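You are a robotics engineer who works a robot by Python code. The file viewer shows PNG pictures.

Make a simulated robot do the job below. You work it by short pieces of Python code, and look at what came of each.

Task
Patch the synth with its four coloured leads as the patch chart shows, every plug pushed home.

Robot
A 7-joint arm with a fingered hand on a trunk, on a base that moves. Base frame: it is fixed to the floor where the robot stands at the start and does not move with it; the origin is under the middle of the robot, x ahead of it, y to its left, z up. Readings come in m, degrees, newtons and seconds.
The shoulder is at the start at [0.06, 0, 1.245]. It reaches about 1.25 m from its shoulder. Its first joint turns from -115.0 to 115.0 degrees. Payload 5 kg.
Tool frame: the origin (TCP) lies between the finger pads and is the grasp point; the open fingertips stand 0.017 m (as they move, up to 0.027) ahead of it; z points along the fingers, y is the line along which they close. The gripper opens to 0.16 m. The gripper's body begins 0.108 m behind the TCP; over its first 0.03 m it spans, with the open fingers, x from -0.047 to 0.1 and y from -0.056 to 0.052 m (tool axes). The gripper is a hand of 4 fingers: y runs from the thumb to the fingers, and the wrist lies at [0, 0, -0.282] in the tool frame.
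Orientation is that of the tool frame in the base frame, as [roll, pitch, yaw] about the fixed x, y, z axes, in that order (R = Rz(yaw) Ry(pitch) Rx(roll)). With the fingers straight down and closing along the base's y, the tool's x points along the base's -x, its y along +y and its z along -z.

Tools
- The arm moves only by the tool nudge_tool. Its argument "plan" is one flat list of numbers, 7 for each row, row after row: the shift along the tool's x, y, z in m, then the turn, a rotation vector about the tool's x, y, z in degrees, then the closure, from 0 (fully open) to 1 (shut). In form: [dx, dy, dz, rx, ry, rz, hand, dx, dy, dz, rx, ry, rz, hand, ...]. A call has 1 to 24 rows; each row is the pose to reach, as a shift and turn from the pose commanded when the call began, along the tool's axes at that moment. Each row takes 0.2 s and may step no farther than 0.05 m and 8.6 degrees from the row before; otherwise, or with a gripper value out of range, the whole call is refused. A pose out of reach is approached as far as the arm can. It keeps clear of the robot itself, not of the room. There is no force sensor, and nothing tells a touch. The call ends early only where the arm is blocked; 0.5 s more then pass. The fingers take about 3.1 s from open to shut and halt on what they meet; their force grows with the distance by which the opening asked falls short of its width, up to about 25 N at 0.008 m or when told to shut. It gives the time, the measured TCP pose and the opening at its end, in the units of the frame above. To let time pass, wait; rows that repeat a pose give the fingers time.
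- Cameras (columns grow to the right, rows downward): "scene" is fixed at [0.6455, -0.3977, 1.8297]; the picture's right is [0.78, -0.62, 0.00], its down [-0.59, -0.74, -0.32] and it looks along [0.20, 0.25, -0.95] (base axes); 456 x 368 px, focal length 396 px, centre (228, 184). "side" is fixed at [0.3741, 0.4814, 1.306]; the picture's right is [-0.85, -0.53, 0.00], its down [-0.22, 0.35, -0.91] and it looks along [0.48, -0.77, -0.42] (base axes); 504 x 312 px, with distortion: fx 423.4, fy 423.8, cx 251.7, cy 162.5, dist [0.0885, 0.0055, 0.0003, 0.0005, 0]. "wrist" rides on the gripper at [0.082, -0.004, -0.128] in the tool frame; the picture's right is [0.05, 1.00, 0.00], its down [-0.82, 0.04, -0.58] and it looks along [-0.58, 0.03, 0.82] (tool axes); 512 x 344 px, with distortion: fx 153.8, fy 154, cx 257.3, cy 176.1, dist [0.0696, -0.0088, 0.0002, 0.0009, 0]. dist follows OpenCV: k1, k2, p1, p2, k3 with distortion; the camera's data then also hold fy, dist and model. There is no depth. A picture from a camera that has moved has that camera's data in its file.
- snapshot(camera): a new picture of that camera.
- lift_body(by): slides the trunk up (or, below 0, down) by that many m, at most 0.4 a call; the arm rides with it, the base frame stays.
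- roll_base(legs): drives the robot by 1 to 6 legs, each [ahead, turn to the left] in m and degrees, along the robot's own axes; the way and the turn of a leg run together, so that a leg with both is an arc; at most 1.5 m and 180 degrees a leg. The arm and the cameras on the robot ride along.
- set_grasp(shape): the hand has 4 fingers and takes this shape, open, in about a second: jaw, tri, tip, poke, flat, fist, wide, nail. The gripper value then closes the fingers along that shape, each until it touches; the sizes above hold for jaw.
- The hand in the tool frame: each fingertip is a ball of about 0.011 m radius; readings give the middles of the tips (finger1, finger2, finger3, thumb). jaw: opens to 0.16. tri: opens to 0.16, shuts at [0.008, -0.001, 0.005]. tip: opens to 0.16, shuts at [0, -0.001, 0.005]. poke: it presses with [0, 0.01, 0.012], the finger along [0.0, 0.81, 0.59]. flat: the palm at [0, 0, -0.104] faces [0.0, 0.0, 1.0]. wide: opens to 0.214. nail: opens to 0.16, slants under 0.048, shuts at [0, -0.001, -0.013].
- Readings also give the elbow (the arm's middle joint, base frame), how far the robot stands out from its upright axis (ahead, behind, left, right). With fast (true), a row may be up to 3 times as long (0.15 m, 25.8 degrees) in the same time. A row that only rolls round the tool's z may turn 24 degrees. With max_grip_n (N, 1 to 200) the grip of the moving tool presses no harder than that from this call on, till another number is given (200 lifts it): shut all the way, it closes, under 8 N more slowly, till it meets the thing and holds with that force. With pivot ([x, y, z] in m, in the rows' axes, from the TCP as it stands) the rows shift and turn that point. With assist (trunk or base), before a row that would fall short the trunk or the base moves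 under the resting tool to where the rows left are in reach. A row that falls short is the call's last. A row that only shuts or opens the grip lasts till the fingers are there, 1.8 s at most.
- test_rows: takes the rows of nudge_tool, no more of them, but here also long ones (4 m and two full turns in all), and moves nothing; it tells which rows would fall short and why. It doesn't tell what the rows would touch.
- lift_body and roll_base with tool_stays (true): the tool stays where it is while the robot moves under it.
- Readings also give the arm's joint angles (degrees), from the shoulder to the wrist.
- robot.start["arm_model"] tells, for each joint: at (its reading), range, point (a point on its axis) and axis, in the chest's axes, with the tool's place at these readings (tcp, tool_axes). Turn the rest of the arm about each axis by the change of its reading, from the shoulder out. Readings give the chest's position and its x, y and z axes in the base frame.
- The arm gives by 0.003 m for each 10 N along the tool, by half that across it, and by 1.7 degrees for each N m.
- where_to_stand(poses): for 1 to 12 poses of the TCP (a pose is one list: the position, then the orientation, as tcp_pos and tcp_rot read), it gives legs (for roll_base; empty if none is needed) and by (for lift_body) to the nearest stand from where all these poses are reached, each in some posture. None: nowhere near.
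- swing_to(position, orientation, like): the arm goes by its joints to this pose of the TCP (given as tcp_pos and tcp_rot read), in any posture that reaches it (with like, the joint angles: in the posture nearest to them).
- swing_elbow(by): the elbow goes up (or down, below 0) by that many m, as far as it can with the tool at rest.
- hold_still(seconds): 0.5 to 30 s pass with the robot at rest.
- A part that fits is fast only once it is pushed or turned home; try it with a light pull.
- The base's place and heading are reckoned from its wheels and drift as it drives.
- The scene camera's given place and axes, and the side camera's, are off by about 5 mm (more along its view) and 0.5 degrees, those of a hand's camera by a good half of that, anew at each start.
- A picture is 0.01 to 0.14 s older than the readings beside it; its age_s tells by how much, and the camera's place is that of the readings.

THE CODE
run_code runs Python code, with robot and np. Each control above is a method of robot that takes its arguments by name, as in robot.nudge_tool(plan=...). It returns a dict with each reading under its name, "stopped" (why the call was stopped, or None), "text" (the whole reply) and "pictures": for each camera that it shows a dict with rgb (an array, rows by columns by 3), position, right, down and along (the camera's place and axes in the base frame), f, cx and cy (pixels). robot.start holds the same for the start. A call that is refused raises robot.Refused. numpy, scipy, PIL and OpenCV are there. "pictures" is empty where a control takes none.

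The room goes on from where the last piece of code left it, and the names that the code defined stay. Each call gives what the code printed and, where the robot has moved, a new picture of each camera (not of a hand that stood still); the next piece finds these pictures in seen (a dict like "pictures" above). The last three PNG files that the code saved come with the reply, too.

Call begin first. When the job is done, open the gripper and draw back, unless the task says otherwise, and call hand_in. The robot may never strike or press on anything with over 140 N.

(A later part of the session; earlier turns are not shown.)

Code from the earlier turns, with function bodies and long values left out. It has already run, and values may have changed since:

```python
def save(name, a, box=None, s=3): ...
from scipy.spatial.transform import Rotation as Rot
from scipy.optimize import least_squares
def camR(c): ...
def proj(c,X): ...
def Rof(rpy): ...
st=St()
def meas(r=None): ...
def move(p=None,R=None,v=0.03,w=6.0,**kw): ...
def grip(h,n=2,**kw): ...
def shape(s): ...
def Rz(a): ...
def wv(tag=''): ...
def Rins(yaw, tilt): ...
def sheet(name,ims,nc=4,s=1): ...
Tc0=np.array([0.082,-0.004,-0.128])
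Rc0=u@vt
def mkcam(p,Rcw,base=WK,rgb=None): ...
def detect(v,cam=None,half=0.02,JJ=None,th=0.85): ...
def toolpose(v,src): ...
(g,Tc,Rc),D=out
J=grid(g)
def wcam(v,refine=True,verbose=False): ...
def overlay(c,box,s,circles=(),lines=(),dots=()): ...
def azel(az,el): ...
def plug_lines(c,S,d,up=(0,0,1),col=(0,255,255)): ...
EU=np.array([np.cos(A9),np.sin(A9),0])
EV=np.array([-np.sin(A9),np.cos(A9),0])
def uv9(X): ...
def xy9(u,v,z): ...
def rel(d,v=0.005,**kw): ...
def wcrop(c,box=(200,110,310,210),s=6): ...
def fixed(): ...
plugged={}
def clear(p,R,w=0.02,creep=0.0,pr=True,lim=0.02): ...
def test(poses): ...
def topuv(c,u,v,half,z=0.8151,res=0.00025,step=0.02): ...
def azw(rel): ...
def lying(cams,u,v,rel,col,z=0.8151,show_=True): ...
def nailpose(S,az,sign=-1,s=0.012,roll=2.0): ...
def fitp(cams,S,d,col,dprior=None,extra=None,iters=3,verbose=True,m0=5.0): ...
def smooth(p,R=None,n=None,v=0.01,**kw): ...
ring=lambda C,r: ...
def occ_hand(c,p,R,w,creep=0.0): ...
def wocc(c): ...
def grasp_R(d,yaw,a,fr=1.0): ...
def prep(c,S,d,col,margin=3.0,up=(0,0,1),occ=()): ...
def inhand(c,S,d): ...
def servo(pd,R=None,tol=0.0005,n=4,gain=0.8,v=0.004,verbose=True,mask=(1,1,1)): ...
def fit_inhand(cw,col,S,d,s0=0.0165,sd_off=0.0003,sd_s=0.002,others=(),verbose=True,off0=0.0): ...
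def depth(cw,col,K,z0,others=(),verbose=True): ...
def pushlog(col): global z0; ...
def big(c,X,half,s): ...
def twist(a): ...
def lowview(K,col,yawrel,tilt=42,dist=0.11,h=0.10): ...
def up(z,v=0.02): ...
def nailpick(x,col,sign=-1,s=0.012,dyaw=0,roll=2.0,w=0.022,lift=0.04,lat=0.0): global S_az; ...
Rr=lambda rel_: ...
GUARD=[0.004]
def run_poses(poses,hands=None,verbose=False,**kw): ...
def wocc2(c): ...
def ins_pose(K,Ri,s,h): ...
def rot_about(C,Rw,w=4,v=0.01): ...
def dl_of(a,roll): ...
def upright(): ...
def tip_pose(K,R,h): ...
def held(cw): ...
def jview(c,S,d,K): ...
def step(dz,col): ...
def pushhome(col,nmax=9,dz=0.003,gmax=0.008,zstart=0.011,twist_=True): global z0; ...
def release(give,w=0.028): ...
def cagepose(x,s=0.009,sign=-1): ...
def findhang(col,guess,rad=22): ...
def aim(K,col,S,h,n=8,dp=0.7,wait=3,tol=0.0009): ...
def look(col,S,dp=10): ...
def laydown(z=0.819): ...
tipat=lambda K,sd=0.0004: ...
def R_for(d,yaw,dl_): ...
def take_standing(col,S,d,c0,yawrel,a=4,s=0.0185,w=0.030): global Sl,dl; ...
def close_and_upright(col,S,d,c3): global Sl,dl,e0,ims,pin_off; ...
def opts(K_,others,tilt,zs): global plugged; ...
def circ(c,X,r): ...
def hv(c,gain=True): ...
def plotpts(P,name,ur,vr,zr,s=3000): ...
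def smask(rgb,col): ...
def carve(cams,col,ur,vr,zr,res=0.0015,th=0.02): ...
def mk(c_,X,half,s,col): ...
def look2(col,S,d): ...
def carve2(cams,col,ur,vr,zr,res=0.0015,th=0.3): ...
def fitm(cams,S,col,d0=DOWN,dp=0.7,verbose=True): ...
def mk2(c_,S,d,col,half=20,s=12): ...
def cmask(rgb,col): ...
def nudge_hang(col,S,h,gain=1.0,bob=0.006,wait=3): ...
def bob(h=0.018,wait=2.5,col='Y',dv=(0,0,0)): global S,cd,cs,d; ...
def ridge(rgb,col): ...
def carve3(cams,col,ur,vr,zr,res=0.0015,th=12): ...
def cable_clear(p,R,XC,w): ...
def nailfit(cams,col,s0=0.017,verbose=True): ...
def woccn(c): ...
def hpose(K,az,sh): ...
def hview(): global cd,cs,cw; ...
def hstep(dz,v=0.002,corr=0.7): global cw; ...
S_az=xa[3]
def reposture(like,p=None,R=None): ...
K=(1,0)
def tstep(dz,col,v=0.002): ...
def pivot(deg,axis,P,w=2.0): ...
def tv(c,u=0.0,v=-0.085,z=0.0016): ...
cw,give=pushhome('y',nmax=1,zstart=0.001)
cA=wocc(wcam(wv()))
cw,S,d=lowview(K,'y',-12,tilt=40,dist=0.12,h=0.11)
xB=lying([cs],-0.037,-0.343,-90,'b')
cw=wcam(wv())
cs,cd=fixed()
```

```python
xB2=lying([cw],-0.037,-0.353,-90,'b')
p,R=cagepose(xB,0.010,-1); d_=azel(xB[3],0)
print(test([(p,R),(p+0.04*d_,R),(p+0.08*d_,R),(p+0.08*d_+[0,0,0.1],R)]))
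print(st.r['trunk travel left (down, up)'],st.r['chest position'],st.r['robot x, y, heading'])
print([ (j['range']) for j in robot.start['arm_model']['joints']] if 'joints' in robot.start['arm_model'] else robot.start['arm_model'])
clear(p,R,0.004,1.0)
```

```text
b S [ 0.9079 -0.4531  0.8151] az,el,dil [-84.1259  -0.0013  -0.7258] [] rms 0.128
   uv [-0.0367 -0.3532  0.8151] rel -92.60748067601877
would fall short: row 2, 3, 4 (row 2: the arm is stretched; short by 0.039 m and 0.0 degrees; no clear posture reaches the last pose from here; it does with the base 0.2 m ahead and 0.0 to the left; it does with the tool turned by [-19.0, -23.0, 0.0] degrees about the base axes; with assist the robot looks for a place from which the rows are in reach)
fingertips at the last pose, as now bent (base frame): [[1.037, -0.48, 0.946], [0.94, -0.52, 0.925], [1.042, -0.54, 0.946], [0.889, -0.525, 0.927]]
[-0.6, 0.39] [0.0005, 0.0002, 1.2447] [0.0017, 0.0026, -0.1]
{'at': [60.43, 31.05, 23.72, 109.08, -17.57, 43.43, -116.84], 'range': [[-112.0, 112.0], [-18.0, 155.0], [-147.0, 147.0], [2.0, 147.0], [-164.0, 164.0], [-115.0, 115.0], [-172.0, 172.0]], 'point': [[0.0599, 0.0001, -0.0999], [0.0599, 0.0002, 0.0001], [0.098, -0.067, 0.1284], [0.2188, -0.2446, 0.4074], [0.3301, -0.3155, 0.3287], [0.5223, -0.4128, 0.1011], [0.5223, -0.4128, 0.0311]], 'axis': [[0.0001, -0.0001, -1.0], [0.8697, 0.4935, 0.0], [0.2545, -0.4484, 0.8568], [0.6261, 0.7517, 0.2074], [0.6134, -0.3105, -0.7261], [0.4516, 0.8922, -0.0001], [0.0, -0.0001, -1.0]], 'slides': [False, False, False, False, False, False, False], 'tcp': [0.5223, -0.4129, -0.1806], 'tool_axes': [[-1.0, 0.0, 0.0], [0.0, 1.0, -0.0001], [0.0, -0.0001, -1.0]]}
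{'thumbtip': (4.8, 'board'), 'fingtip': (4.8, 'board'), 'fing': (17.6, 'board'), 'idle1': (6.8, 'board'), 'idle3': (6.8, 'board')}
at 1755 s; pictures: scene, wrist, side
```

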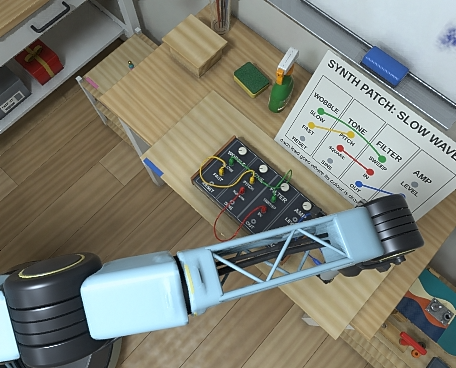

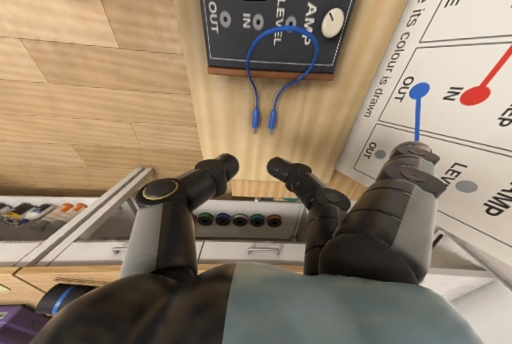

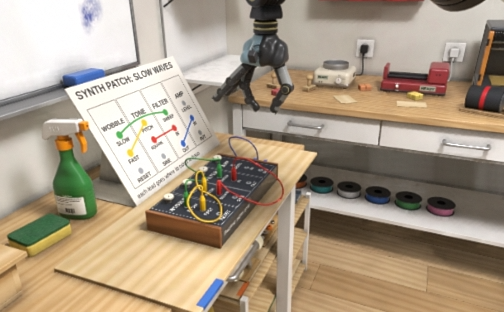

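```python
move(xy9(-0.10,-0.22,1.05),Rr(-20),v=0.03)
r=robot.roll_base(legs=[[0.12,0]],tool_stays=True); st.r=r; print(r['text'])
print(st.p, meas()[0]-st.p, Rot.from_matrix(meas()[1]@st.R.T).as_rotvec(degrees=True))
```

```text
t: 1760.6
tcp_pos: [0.8304, -0.3286, 1.0504]
tcp_rot: [-179.7, 0.0, 168.7]
gripper_width: 0.0277
shape: tip
fingertips: [[0.0304, 0.1249, -0.0148], [0.0001, 0.0238, 0.0056], [-0.0306, 0.1237, -0.015], [0.0001, -0.0265, 0.0039]]
joint angles: [55.1, 47.1, 42.6, 91.7, -37.0, 56.0, -78.8]
elbow: [0.4285, -0.2993, 1.5605]
trunk travel left (down, up): [-0.6, 0.39]
robot x, y, heading: [0.123, 0.0001, 0.1]
stands out: [0.774, 0.31, 0.35, 0.413]
chest position: [0.1226, 0.0001, 1.2449]
chest axes: [[1.0, 0.0012, 0.0001], [-0.0012, 1.0, 0.0004], [-0.0001, -0.0004, 1.0]]
[ 0.8257 -0.3307  1.05  ] [0.0047 0.0021 0.0004] [-0.2941  0.0593  0.2184]
at 1761 s; pictures: scene, wrist, side
```

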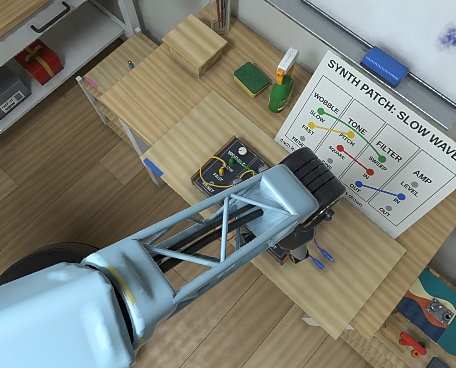

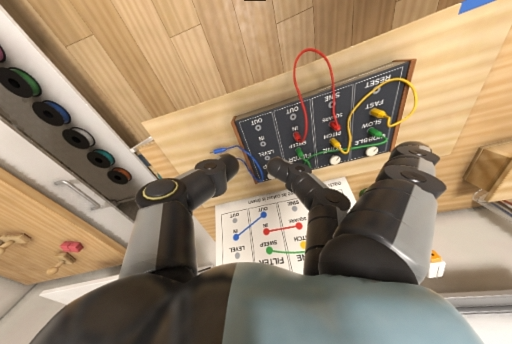

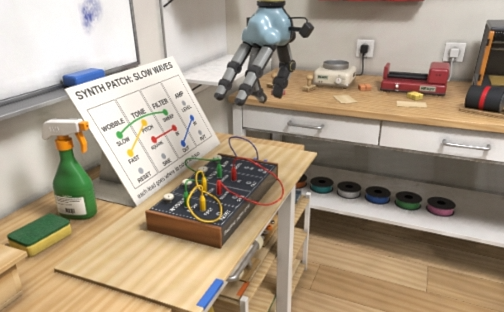

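```python
reposture(st.r['joint angles'])
cal=[]
for (u,v,z,yaw) in ((-0.02,-0.15,0.985,0),(0.0,-0.22,0.975,0),(-0.03,-0.20,0.975,35),(-0.02,-0.22,0.975,-35),(-0.05,-0.27,0.975,-80),(-0.02,-0.08,0.985,0)):
    move(xy9(u,v,z),Rr(yaw),v=0.03); st.r=robot.hold_still(seconds=0.6)
    for k in range(2):
        v_=wv(); c=wcam(v_,refine=False); obs=detect(v_,c,0.02,th=0.84); cal.append((v_,obs))
    print({k:(np.array(o)-proj(c,J[k])).round(1) for k,o in obs.items()},((c['tool'][0]-st.p)*1000).round(1))
C0=J[(2,2)]*[1,1,0]
def bc(x): 
    Q=Rz(x[2]); return Q, C0-Q@C0+[x[0]/1000,x[1]/1000,x[3]/1000]
def f(x):
    Q,t=bc(x); r=[]
    for v_,obs in cal:
        p,R=toolpose(v_,'avg'); p=Q@p+t; R=Q@R; c=mkcam(p+R@Tc,R@Rc)
        for k,o in obs.items(): r+=list(proj(c,J[k])-o)
    return np.array(r)
s=least_squares(f,np.zeros(4),loss='soft_l1',f_scale=0.4); print(s.x,np.sqrt((s.fun**2).mean()),len(s.fun))
```

```text
[55.6, 46.8, 42.6, 92.4, -37.0, 55.6, -79.0] [0.8247, -0.3309, 1.0505] None
{(2, 2): array([0.9, 1.8]), (3, 0): array([1. , 1.4]), (3, 1): array([1.2, 1.7]), (3, 2): array([1.2, 2. ])} [-0.8 -0.  -0.1]
{(2, 2): array([0. , 1.9]), (3, 0): array([0.2, 1.5]), (3, 1): array([0.2, 1.7]), (3, 2): array([0.2, 2.1])} [ 1.5 -0.8  0.4]
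{(2, 2): array([-0.2,  1. ]), (3, 0): array([0.2, 1.2]), (3, 1): array([0.1, 1.3]), (3, 2): array([-0.1,  1.6])} [-0.8 -0.  -0.7]
{(2, 2): array([1.7, 0.3]), (3, 0): array([1.2, 0.3]), (3, 1): array([1.4, 0.3]), (3, 2): array([1.4, 0.4])} [-0.4 -0.4  0.4]
{(2, 2): array([ 1.5, -2.5]), (3, 0): array([ 1.5, -1.5]), (3, 1): array([ 1.3, -1.5]), (3, 2): array([ 1.2, -1.5])} [-1.2  0.4 -1. ]
{(1, 2): array([0.6, 1.5]), (2, 2): array([0.9, 1.7]), (3, 0): array([0.9, 1.3]), (3, 1): array([1. , 1.5]), (3, 2): array([1.2, 1.9])} [-0.9 -1.3  0. ]
[-1.5384 -1.6322 -0.0633 -0.3535] 0.371009511734601 100
at 1777 s; pictures: scene, wrist, side
```

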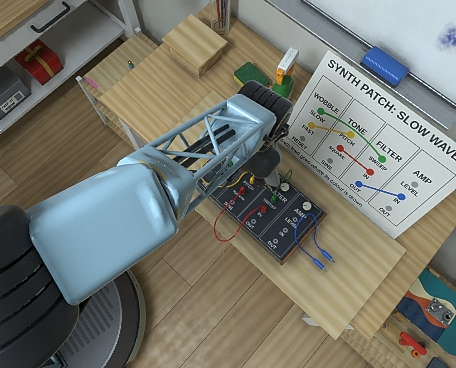

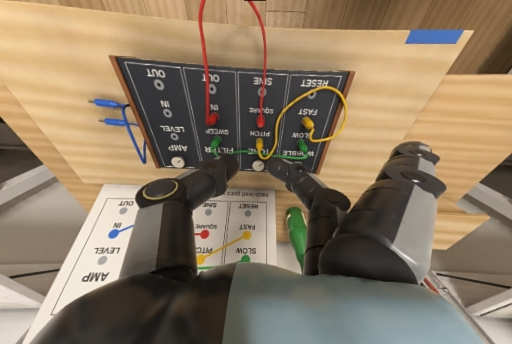

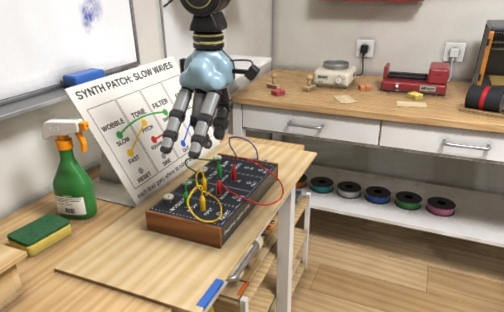

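```python
BT=np.array([-0.00155,-0.00163,0.0])
def meas(r=None):
    r=r or st.r
    return np.array(r['tcp_pos'],float)+BT, Rof(r['tcp_rot'])
def toolpose(v,src):
    if src=='cmd': return v['cmd']
    if src=='tcp': return v['tcp']
    R=camR(v).T@Rc0.T; p=v['position']+BT-R@Tc0
    if src=='cam': return p,R
    a=v['tcp']; return (p+a[0])/2, Rot.from_matrix([R,a[1]]).mean().as_matrix()
def reposture(like,p=None,R=None):
    p=st.p if p is None else p; R=st.R if R is None else R
    st.r=robot.swing_to(position=[float(x) for x in p-BT],orientation=[float(x) for x in Rot.from_matrix(R).as_euler('xyz',degrees=True)],like=like); st.p=np.array(p); st.R=R.copy(); print(st.r['joint angles'],st.r['tcp_pos'],st.r['stopped'])
st.p=st.p+BT
p,R=cagepose(xB,0.010,-1); d_=azel(xB[3],0)
print(test([(p+[0,0,0.12],R),(p,R),(p+0.04*d_,R),(p+0.08*d_,R),(p+0.08*d_+[0,0,0.1],R)]))
move(xy9(-0.04,-0.25,1.0),Rr(-45),v=0.03); move(p+[0,0,0.15],R,v=0.02)
grip(0.975,2)
move(p+[0,0,0.04],R,v=0.012); st.r=robot.hold_still(seconds=0.6)
cw=wcam(wv()); print(cw['n'],(cw['tool'][0]-st.p)*1000,st.r['gripper_width'],st.r['fingertips'],st.r['joint angles'])
xB2=lying([cw],-0.037,-0.353,-90,'b')
```

```text
every row is in reach
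fingertips at the last pose, as now bent (base frame): [[1.038, -0.479, 0.946], [0.941, -0.519, 0.925], [1.043, -0.538, 0.946], [0.89, -0.524, 0.927]]
0 [-0.3846  0.0284 -1.1375] 0.0047 [[0.0304, 0.1249, -0.0148], [0.0006, 0.0128, 0.0063], [-0.0296, 0.1234, -0.0154], [-0.0006, -0.0149, 0.004]] [43.3, 67.0, 23.0, 65.7, -26.8, 52.2, -22.6]
b S [ 0.9088 -0.4521  0.8151] az,el,dil [-82.883   -0.0101  -0.7321] [] rms 0.112
   uv [-0.0357 -0.3524  0.8151] rel -91.3645896254047
at 1786 s; pictures: scene, wrist, side
```

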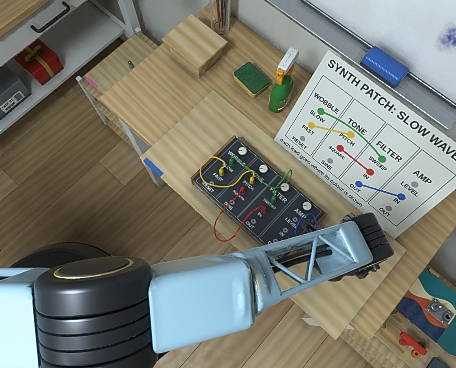

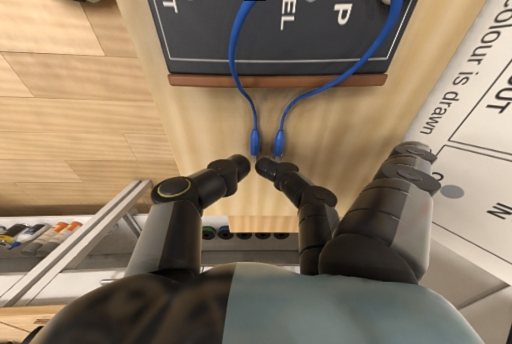

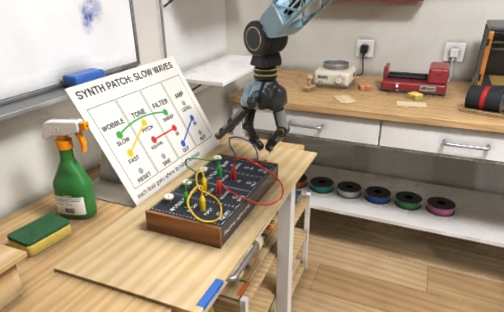

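```python
x=xB2.copy(); x[3]=xB[3]
p2,_=cagepose(x,0.010,-1); err=cw['tool'][0]-st.p; err[2]=-0.0005
move(p2-err+[0,0,0.012],R,v=0.008); st.r=robot.hold_still(seconds=0.5); c0=wcam(wv()); print((c0['tool'][0]-st.p)*1000)
move(p2-err,R,v=0.003); st.r=robot.hold_still(seconds=0.5); c1=wcam(wv()); print((c1['tool'][0]-p2)*1000)
grip(1.0,1,max_grip_n=4); print(st.r['gripper_width'],st.r['fingertips']); c2=wcam(wv())
GUARD[0]=0.0
rel(0.03*d_,0.005); c3=wcam(wv())
sheet('a.png',[wcrop(cc,(200,110,310,210),5) for cc in (c0,c1,c2,c3)],2)
```

```text
[-0.8113 -0.218  -0.486 ]
[ 0.589  -0.2834 -0.1477]
0.0002 [[0.0304, 0.1138, -0.0055], [0.0002, 0.0087, 0.0057], [-0.0295, 0.1122, -0.005], [-0.0001, -0.0114, 0.0043]]
at 1793 s; pictures: scene, wrist, side, a.png
```

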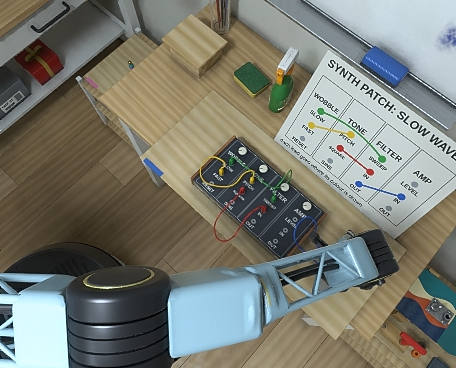

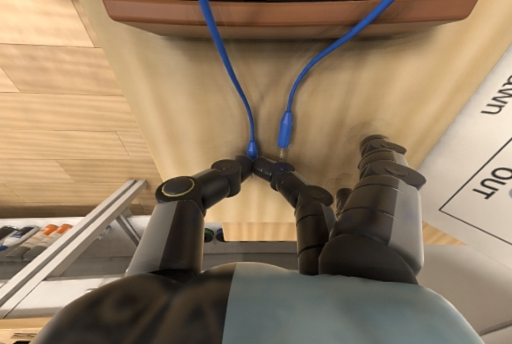

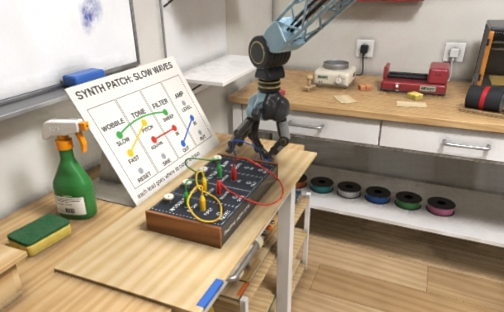

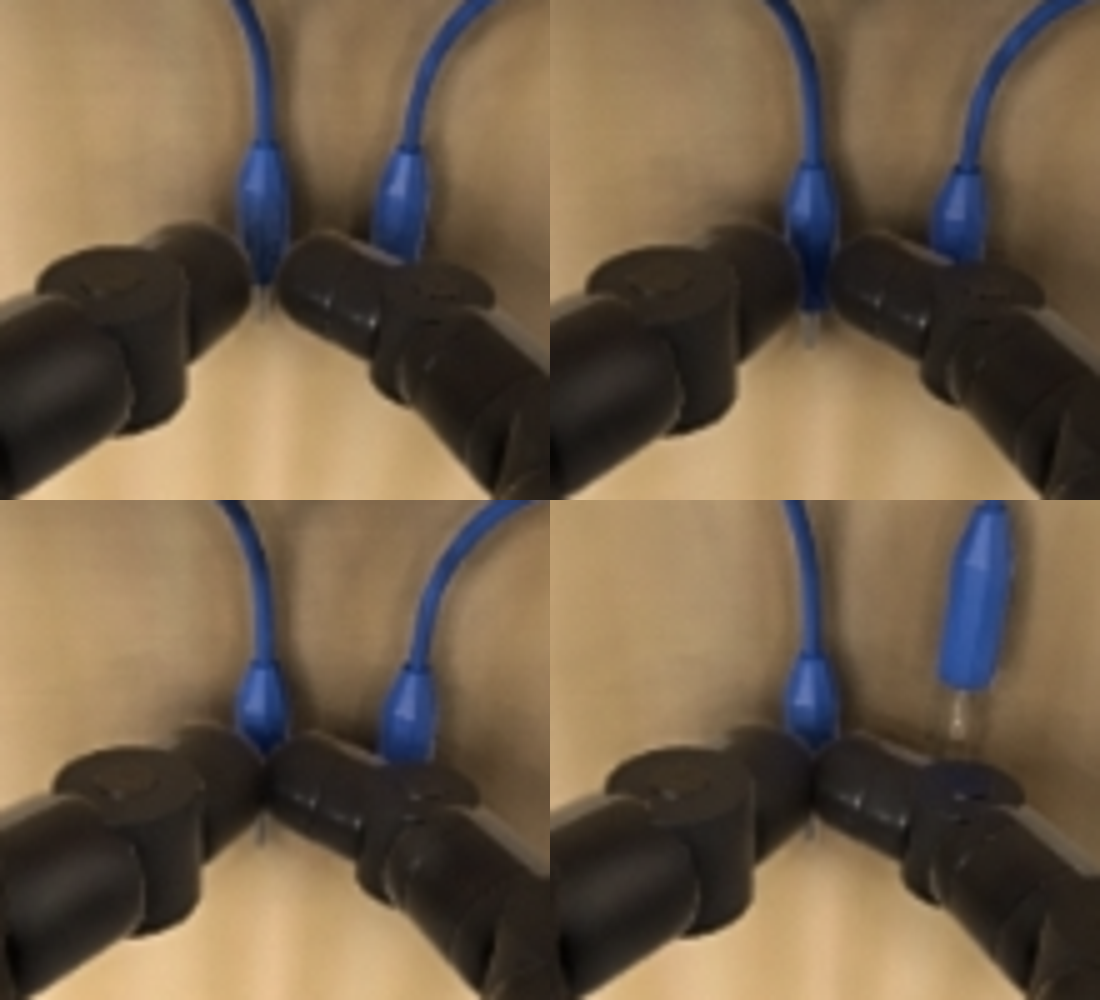

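```python
rel(0.036*d_-0.012*EU,0.005)
grip(0.87,2,max_grip_n=200); rel([0,0,0.03],0.006); GUARD[0]=0.004
rel([0,0,0.05],0.015); shape('nail'); grip(1-0.022/0.16,2,max_grip_n=200); st.r=robot.hold_still(seconds=0.5)
cw=wcam(wv()); cs,cd=fixed(); print(cw['n'],st.r['fingertips'])
xB=lying([cw],-0.051,-0.418,-90,'b')
save('a.png',topuv(cw,-0.03,-0.37,0.10,res=0.00025),None,1)
```

```text
0 [[0.0295, 0.1245, -0.0151], [-0.0001, 0.0221, -0.0118], [-0.0302, 0.1249, -0.0152], [0.0003, -0.0238, -0.0131]]
b S [ 0.8925 -0.5189  0.8151] az,el,dil [-95.3411  -0.0012  -0.6904] [] rms 0.119
   uv [-0.0617 -0.416   0.8151] rel -103.82265070369616
at 1805 s; pictures: scene, wrist, side, a.png
```

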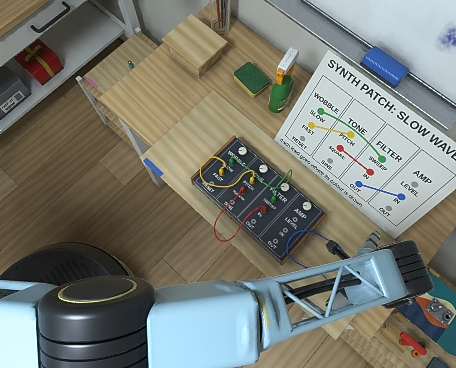

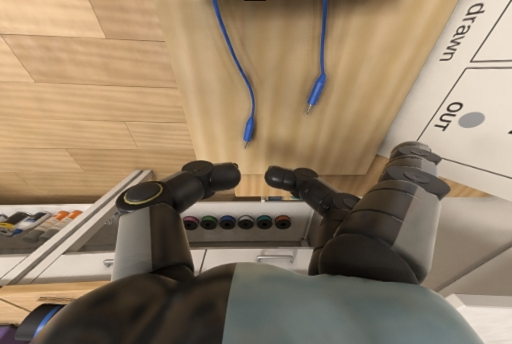

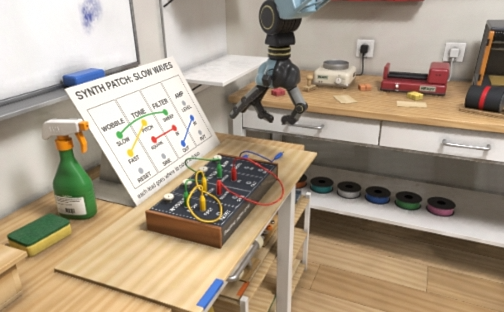

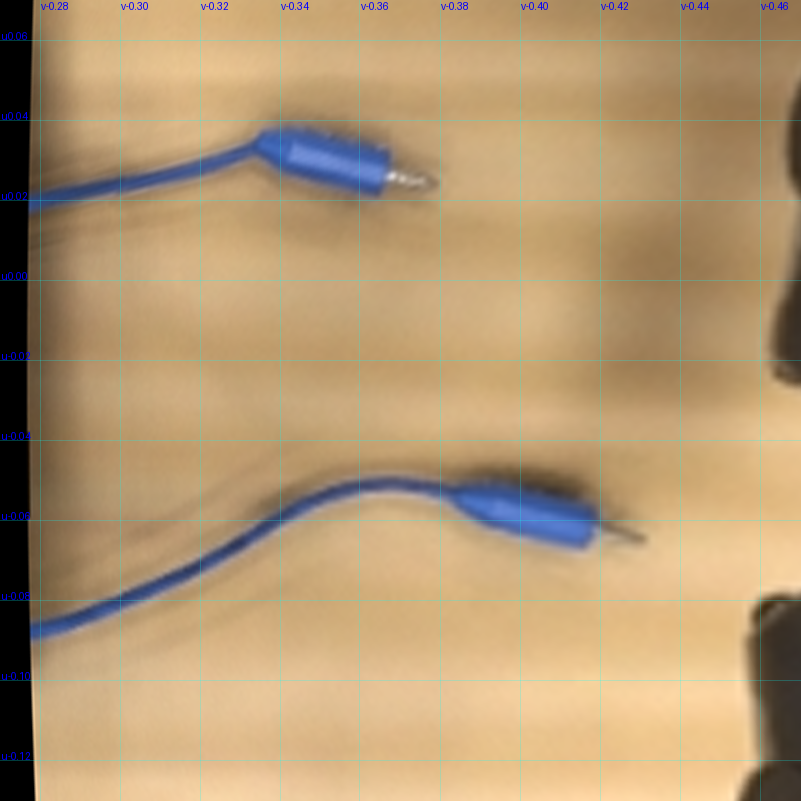

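```python
cwa=cw
move(xy9(-0.03,-0.40,0.92),Rr(-60),v=0.02); st.r=robot.hold_still(seconds=0.6); cwb=wcam(wv())
move(xy9(-0.05,-0.39,0.89),Rr(-120),v=0.02); st.r=robot.hold_still(seconds=0.6); cwc=wcam(wv())
SB,dB=fitp([cwa,cwb,cwc],xB[:3],azel(xB[3],0),'b'); print('el',np.degrees(np.arcsin(dB[2])),'rel',np.degrees(np.arctan2(dB@EV,dB@EU)))
save('a.png',np.concatenate([topuv(c,-0.02,-0.37,0.08,res=0.0003) for c in (cwa,cwb,cwc)],1),None,1)
```

```text
b S [ 0.8928 -0.5177  0.8194] uv [-0.0612 -0.4148  0.8194] d [-0.0911 -0.9949  0.0437] dil [-0.79 -0.86 -0.81] rms 0.129
el 2.5028609382198272 rel -103.71325074771063
at 1810 s; pictures: scene, wrist, side, a.png
```

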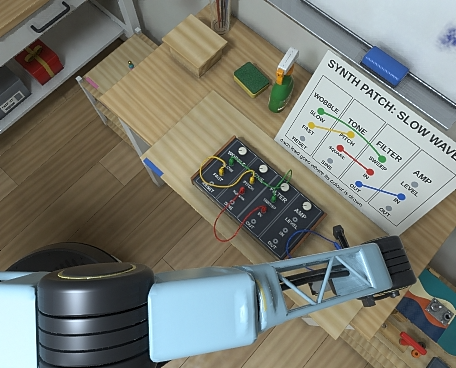

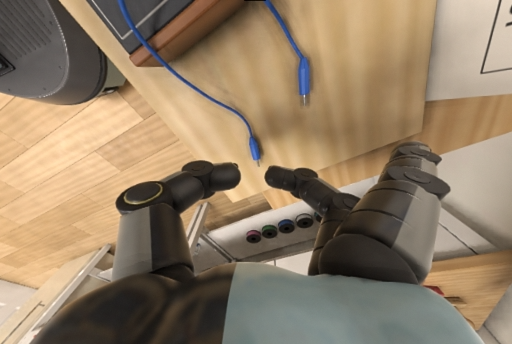

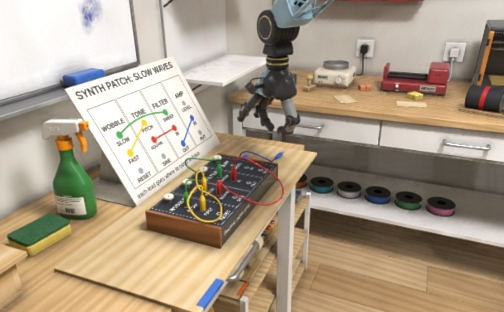

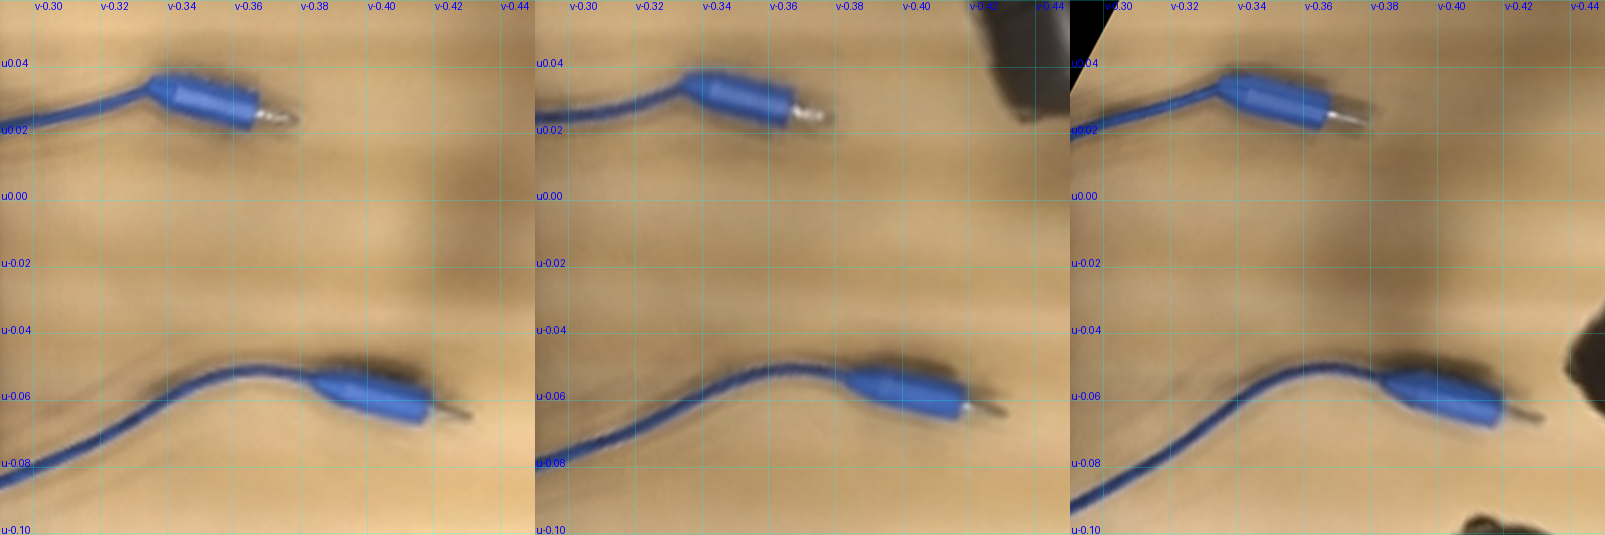

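```python
def nailpick2(x,col,s=0.0175,roll=2.5,w=0.022,lift=0.04):
    global S_az
    S_az=x[3]; p,R=nailpose(x[:3],x[3],-1,s,roll)
    grip(1-w/0.16,1,max_grip_n=200)
    move(np.r_[p[:2],max(st.p[2],p[2]+0.06)],R); move(p+[0,0,0.06]); move(p+[0,0,0.025],R,v=0.01); st.r=robot.hold_still(seconds=0.6)
    c=wcam(wv()); err=c['tool'][0]-st.p; print('err',err*1000,'n',c['n'])
    U=uv9(x[:3]); x2=lying([woccn(c)],U[0],U[1],x[3]-g[3],col); x2[3]=0.5*(x2[3]+x[3]); S_az=x2[3]
    p,R=nailpose(x2[:3],x2[3],-1,s,roll); err[2]=0.5*err[2]
    GUARD[0]=None
    move(p-err+[0,0,0.015],R,v=0.005); move(p-err,R,v=0.004); c1=wcam(wv()); print('down',(c1['tool'][0]-p)*1000)
    grip(1.0,1,max_grip_n=5); print(st.r['gripper_width'],st.r['fingertips']); c2=wcam(wv())
    rel([0,0,lift],0.008); st.r=robot.hold_still(seconds=0.7); print(st.r['gripper_width'],st.r['fingertips']); c3=woccn(wcam(wv())); GUARD[0]=0.004
    S,d=held(c3)
    sheet('a.png',[wcrop(cc,(220,130,290,215),7) for cc in (c1,c2)]+[overlay(c3,(220,130,290,215),7,lines=plug_lines(c3,S,d))],3); return c3
xB=lying([cwc],-0.0617,-0.416,-104,'b')
cw=nailpick2(xB,'b')
```

```text
b S [ 0.892  -0.5192  0.8151] az,el,dil [-96.2083  -0.0034  -0.6799] [] rms 0.119
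   uv [-0.0622 -0.4163  0.8151] rel -104.68984672273932
err [-0.0937 -0.2262  0.5401] n 0
b S [ 0.8938 -0.5195  0.8151] az,el,dil [-94.6079   0.0522  -1.0157] [] rms 0.165
   uv [-0.0605 -0.4168  0.8151] rel -103.08948758126012
down [0.455  0.1554 0.3645]
0.0058 [[0.03, 0.1124, -0.0059], [0.0004, 0.012, -0.0122], [-0.0294, 0.1122, -0.0045], [0.0001, -0.0176, -0.0139]]
0.003 [[0.0307, 0.101, 0.0025], [0.0003, 0.011, -0.0111], [-0.0302, 0.1006, 0.0018], [-0.0001, -0.0162, -0.0139]]
at 1820 s; pictures: scene, wrist, side, a.png
```

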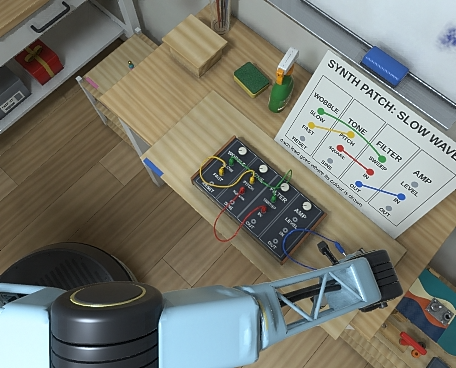

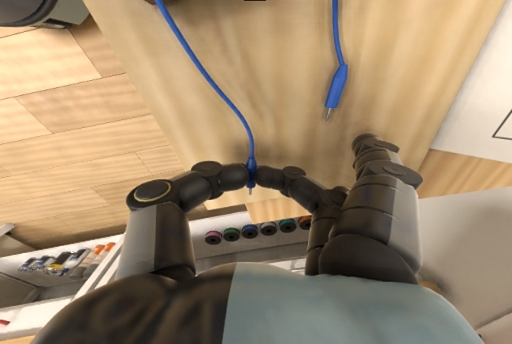

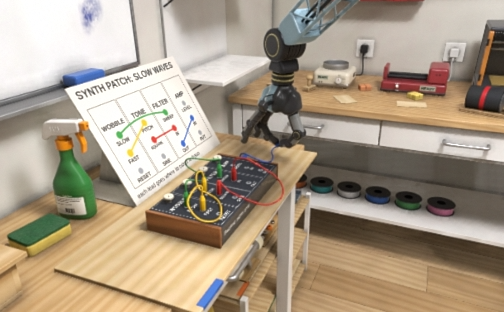

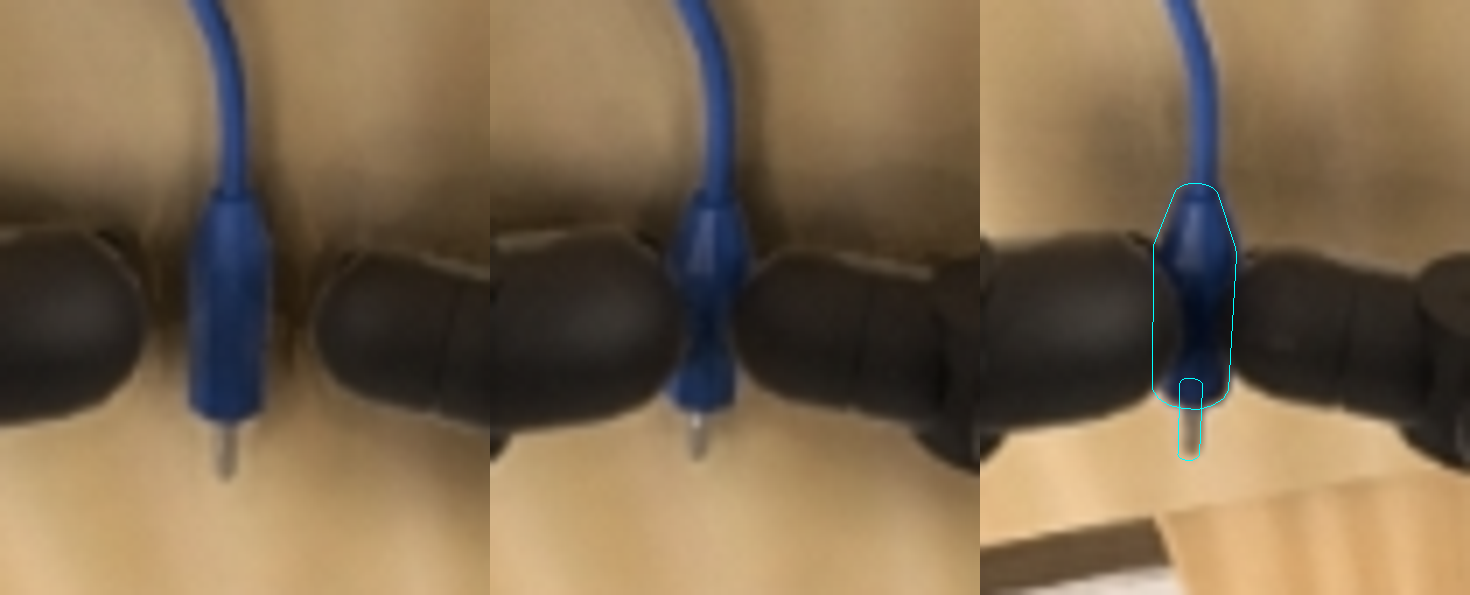

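```python
cs,cd=fixed()
cl=wcam(cal[-1][0]); 
P,X=carve3([cs,cd],'r',(-0.22,-0.02),(-0.19,-0.03),(0.80,0.94),res=0.0015,th=14)
plotpts(P,'a.png',(-0.22,0.0),(-0.24,0.0),(0.80,0.94),s=3000)
K=(2,2); AZ=-33
ph,Rh=hpose(K,AZ,0.014)
p1=xy9(-0.10,-0.33,0.92); p2=xy9(-0.14,-0.30,0.93)
Rm=Rins(g[3]+AZ+180,-45)
path=[(xy9(-0.06,-0.39,0.90),st.R),(p1,Rr(-160)),(p1,Rr(AZ-180)),(p2,Rm),(p2,Rh),(ph+[0,0,0.07],Rh),(ph,Rh)]
print(test(path))
for pp,RR in path: clear(pp,RR,0.008,1.0,lim=0.03)
```

```text
every row is in reach
fingertips at the last pose, as now bent (base frame): [[0.802, -0.351, 0.916], [0.828, -0.264, 0.886], [0.803, -0.35, 0.856], [0.836, -0.238, 0.886]]
{}
{}
{}
{}
{}
{}
{'thumbtip': (6.1, 'plugs'), 'fingtip': (21.2, 'synth'), 'thumb': (15.5, 'synth'), 'fing': (19.7, 'synth'), 'idle3': (6.7, 'synth'), 'body': (27.0, 'board')}
at 1820 s; pictures: scene, wrist, side, a.png
```

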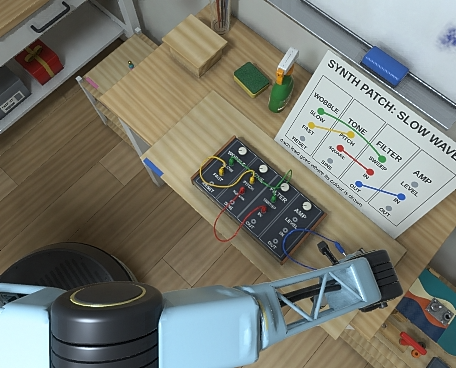

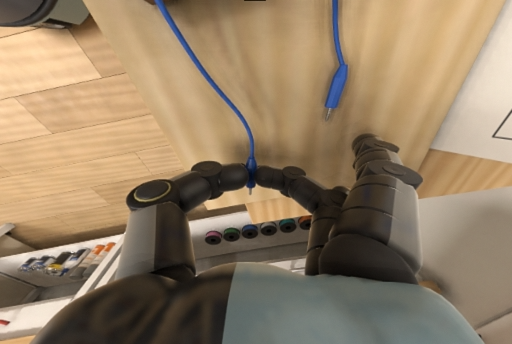

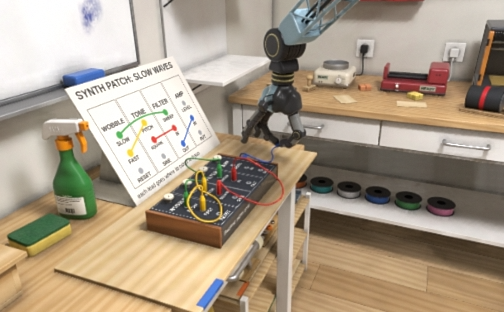

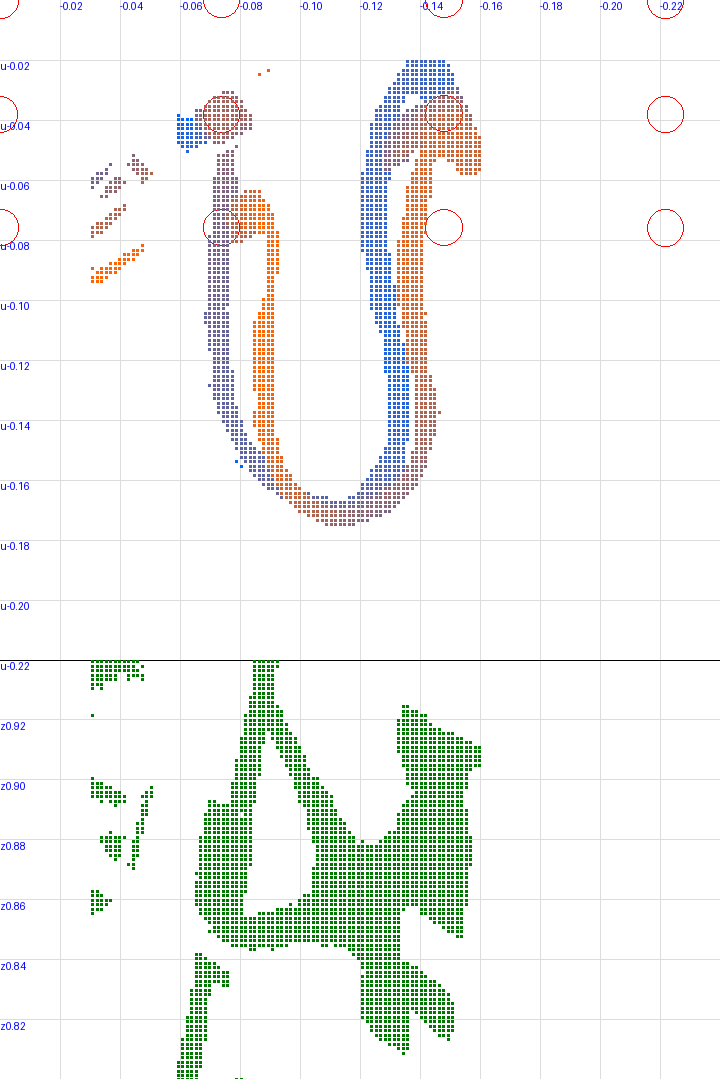

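```python
for pp,RR in path[:3]:
    move(pp,RR,v=0.012,w=5)
st.r=robot.hold_still(seconds=0.5); cw=woccn(wcam(wv())); S,d=held(cw); print(st.r['gripper_width'],st.r['joint angles'])
save('a.png',overlay(cw,(220,130,290,215),7,lines=plug_lines(cw,S,d)),None,1)
```

```text
0.0031 [31.9, 55.2, -2.9, 79.5, 3.4, 45.2, 78.6]
at 1828 s; pictures: scene, wrist, side, a.png
```

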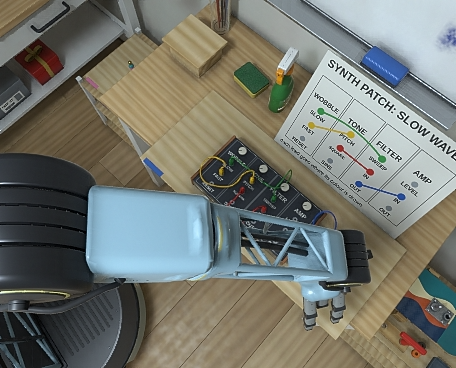

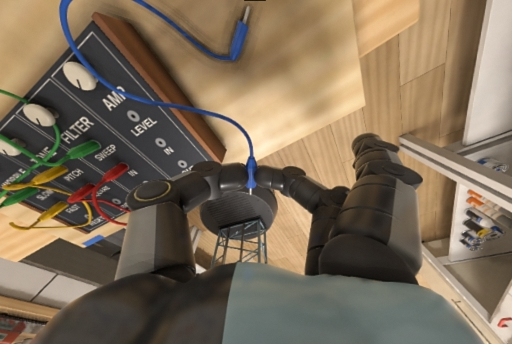

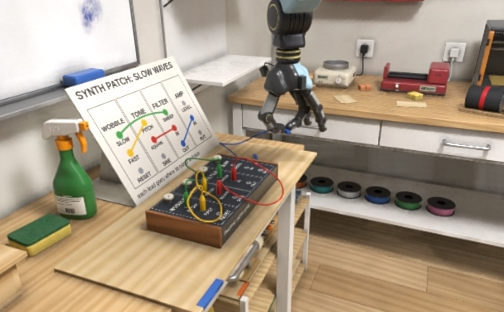

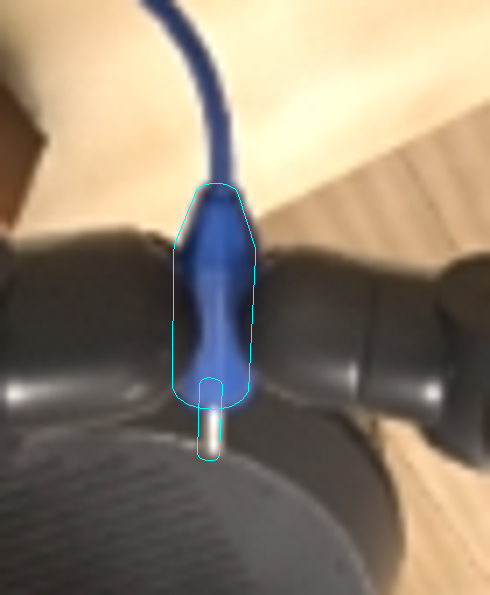

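```python
for pp,RR in path[3:5]:
    ok=move(pp,RR,v=0.012,w=4); print(ok,st.r['joint angles'])
    if ok is False: break
st.r=robot.hold_still(seconds=0.5); im=hview(); save('a.png',im,None,1)
```

```text
True [53.7, 47.6, 19.4, 119.6, -1.5, -28.4, 70.3]
True [60.4, 71.5, 20.7, 118.9, -27.1, -88.7, 68.5]
n 1 tip-jack [ -65.3 -148.6   43.8] lean [-0.1  0.1] err [ 0.2 -0.8 -0.3] 0.0032
at 1838 s; pictures: scene, wrist, side, a.png
```

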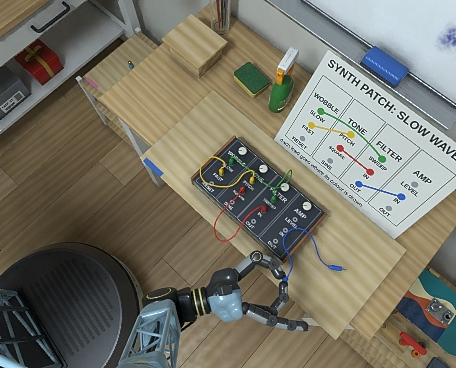

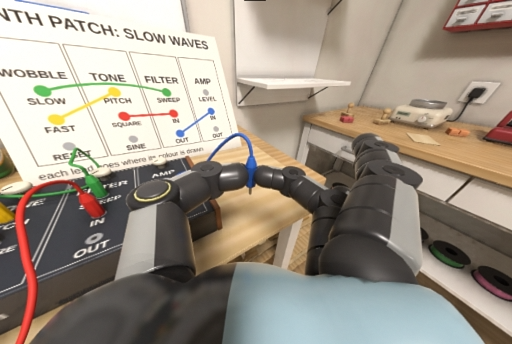

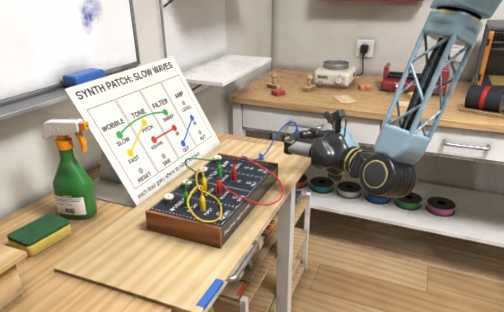

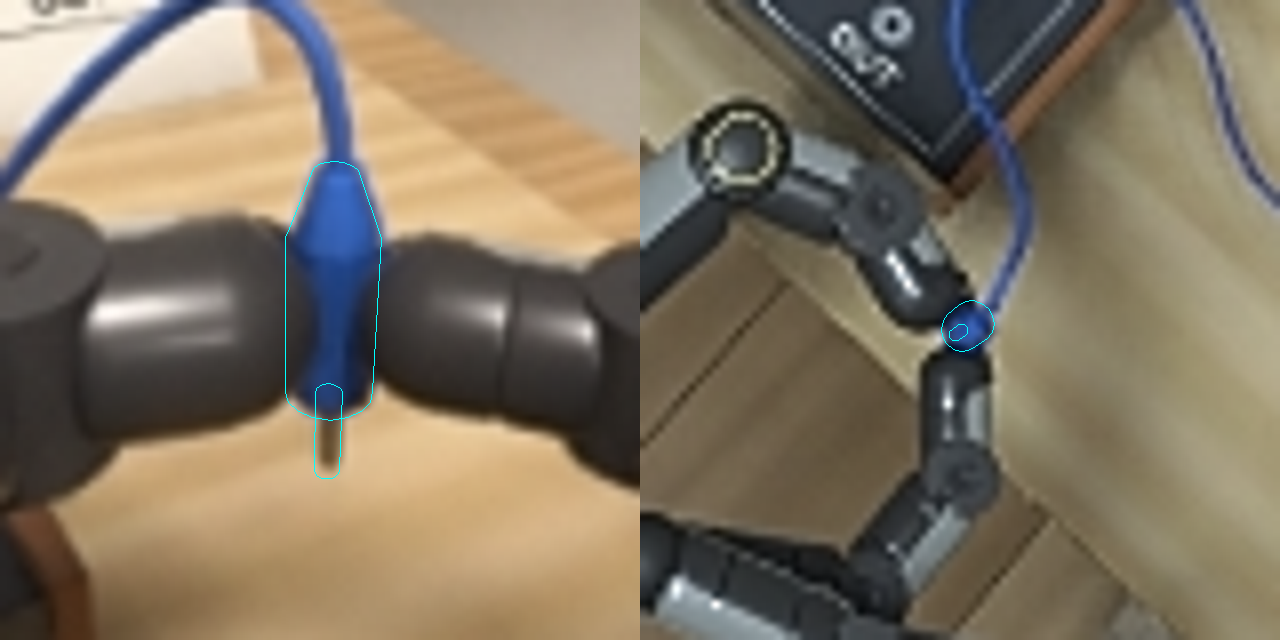

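```python
off=-0.018*EV
move(np.r_[st.p[:2],ph[2]+0.085],Rh,v=0.012); move(ph+off+[0,0,0.085],Rh,v=0.012); print(st.r['joint angles'])
a=hview()
move(ph+off+[0,0,0.045],Rh,v=0.006); st.r=robot.hold_still(seconds=0.5)
b=hview(); save('a.png',np.concatenate([a,b],0),None,1)
u=proj(cd,J[K]).astype(int); save('b.png',overlay(cd,(u[0]-60,u[1]-80,u[0]+110,u[1]+50),7),None,1)
```

```text
[51.7, 70.6, 29.6, 125.8, -14.6, -95.9, 59.7]
n 4 tip-jack [ -0.5 -19.6  84.7] lean [-0.  0.] err [-0.3 -1.7 -0.3] 0.0032
n 3 tip-jack [  0.2 -19.3  44.1] lean [-0.   0.1] err [ 0.4 -1.3 -0.9] 0.0032
at 1847 s; pictures: scene, wrist, side, a.png, b.png
```

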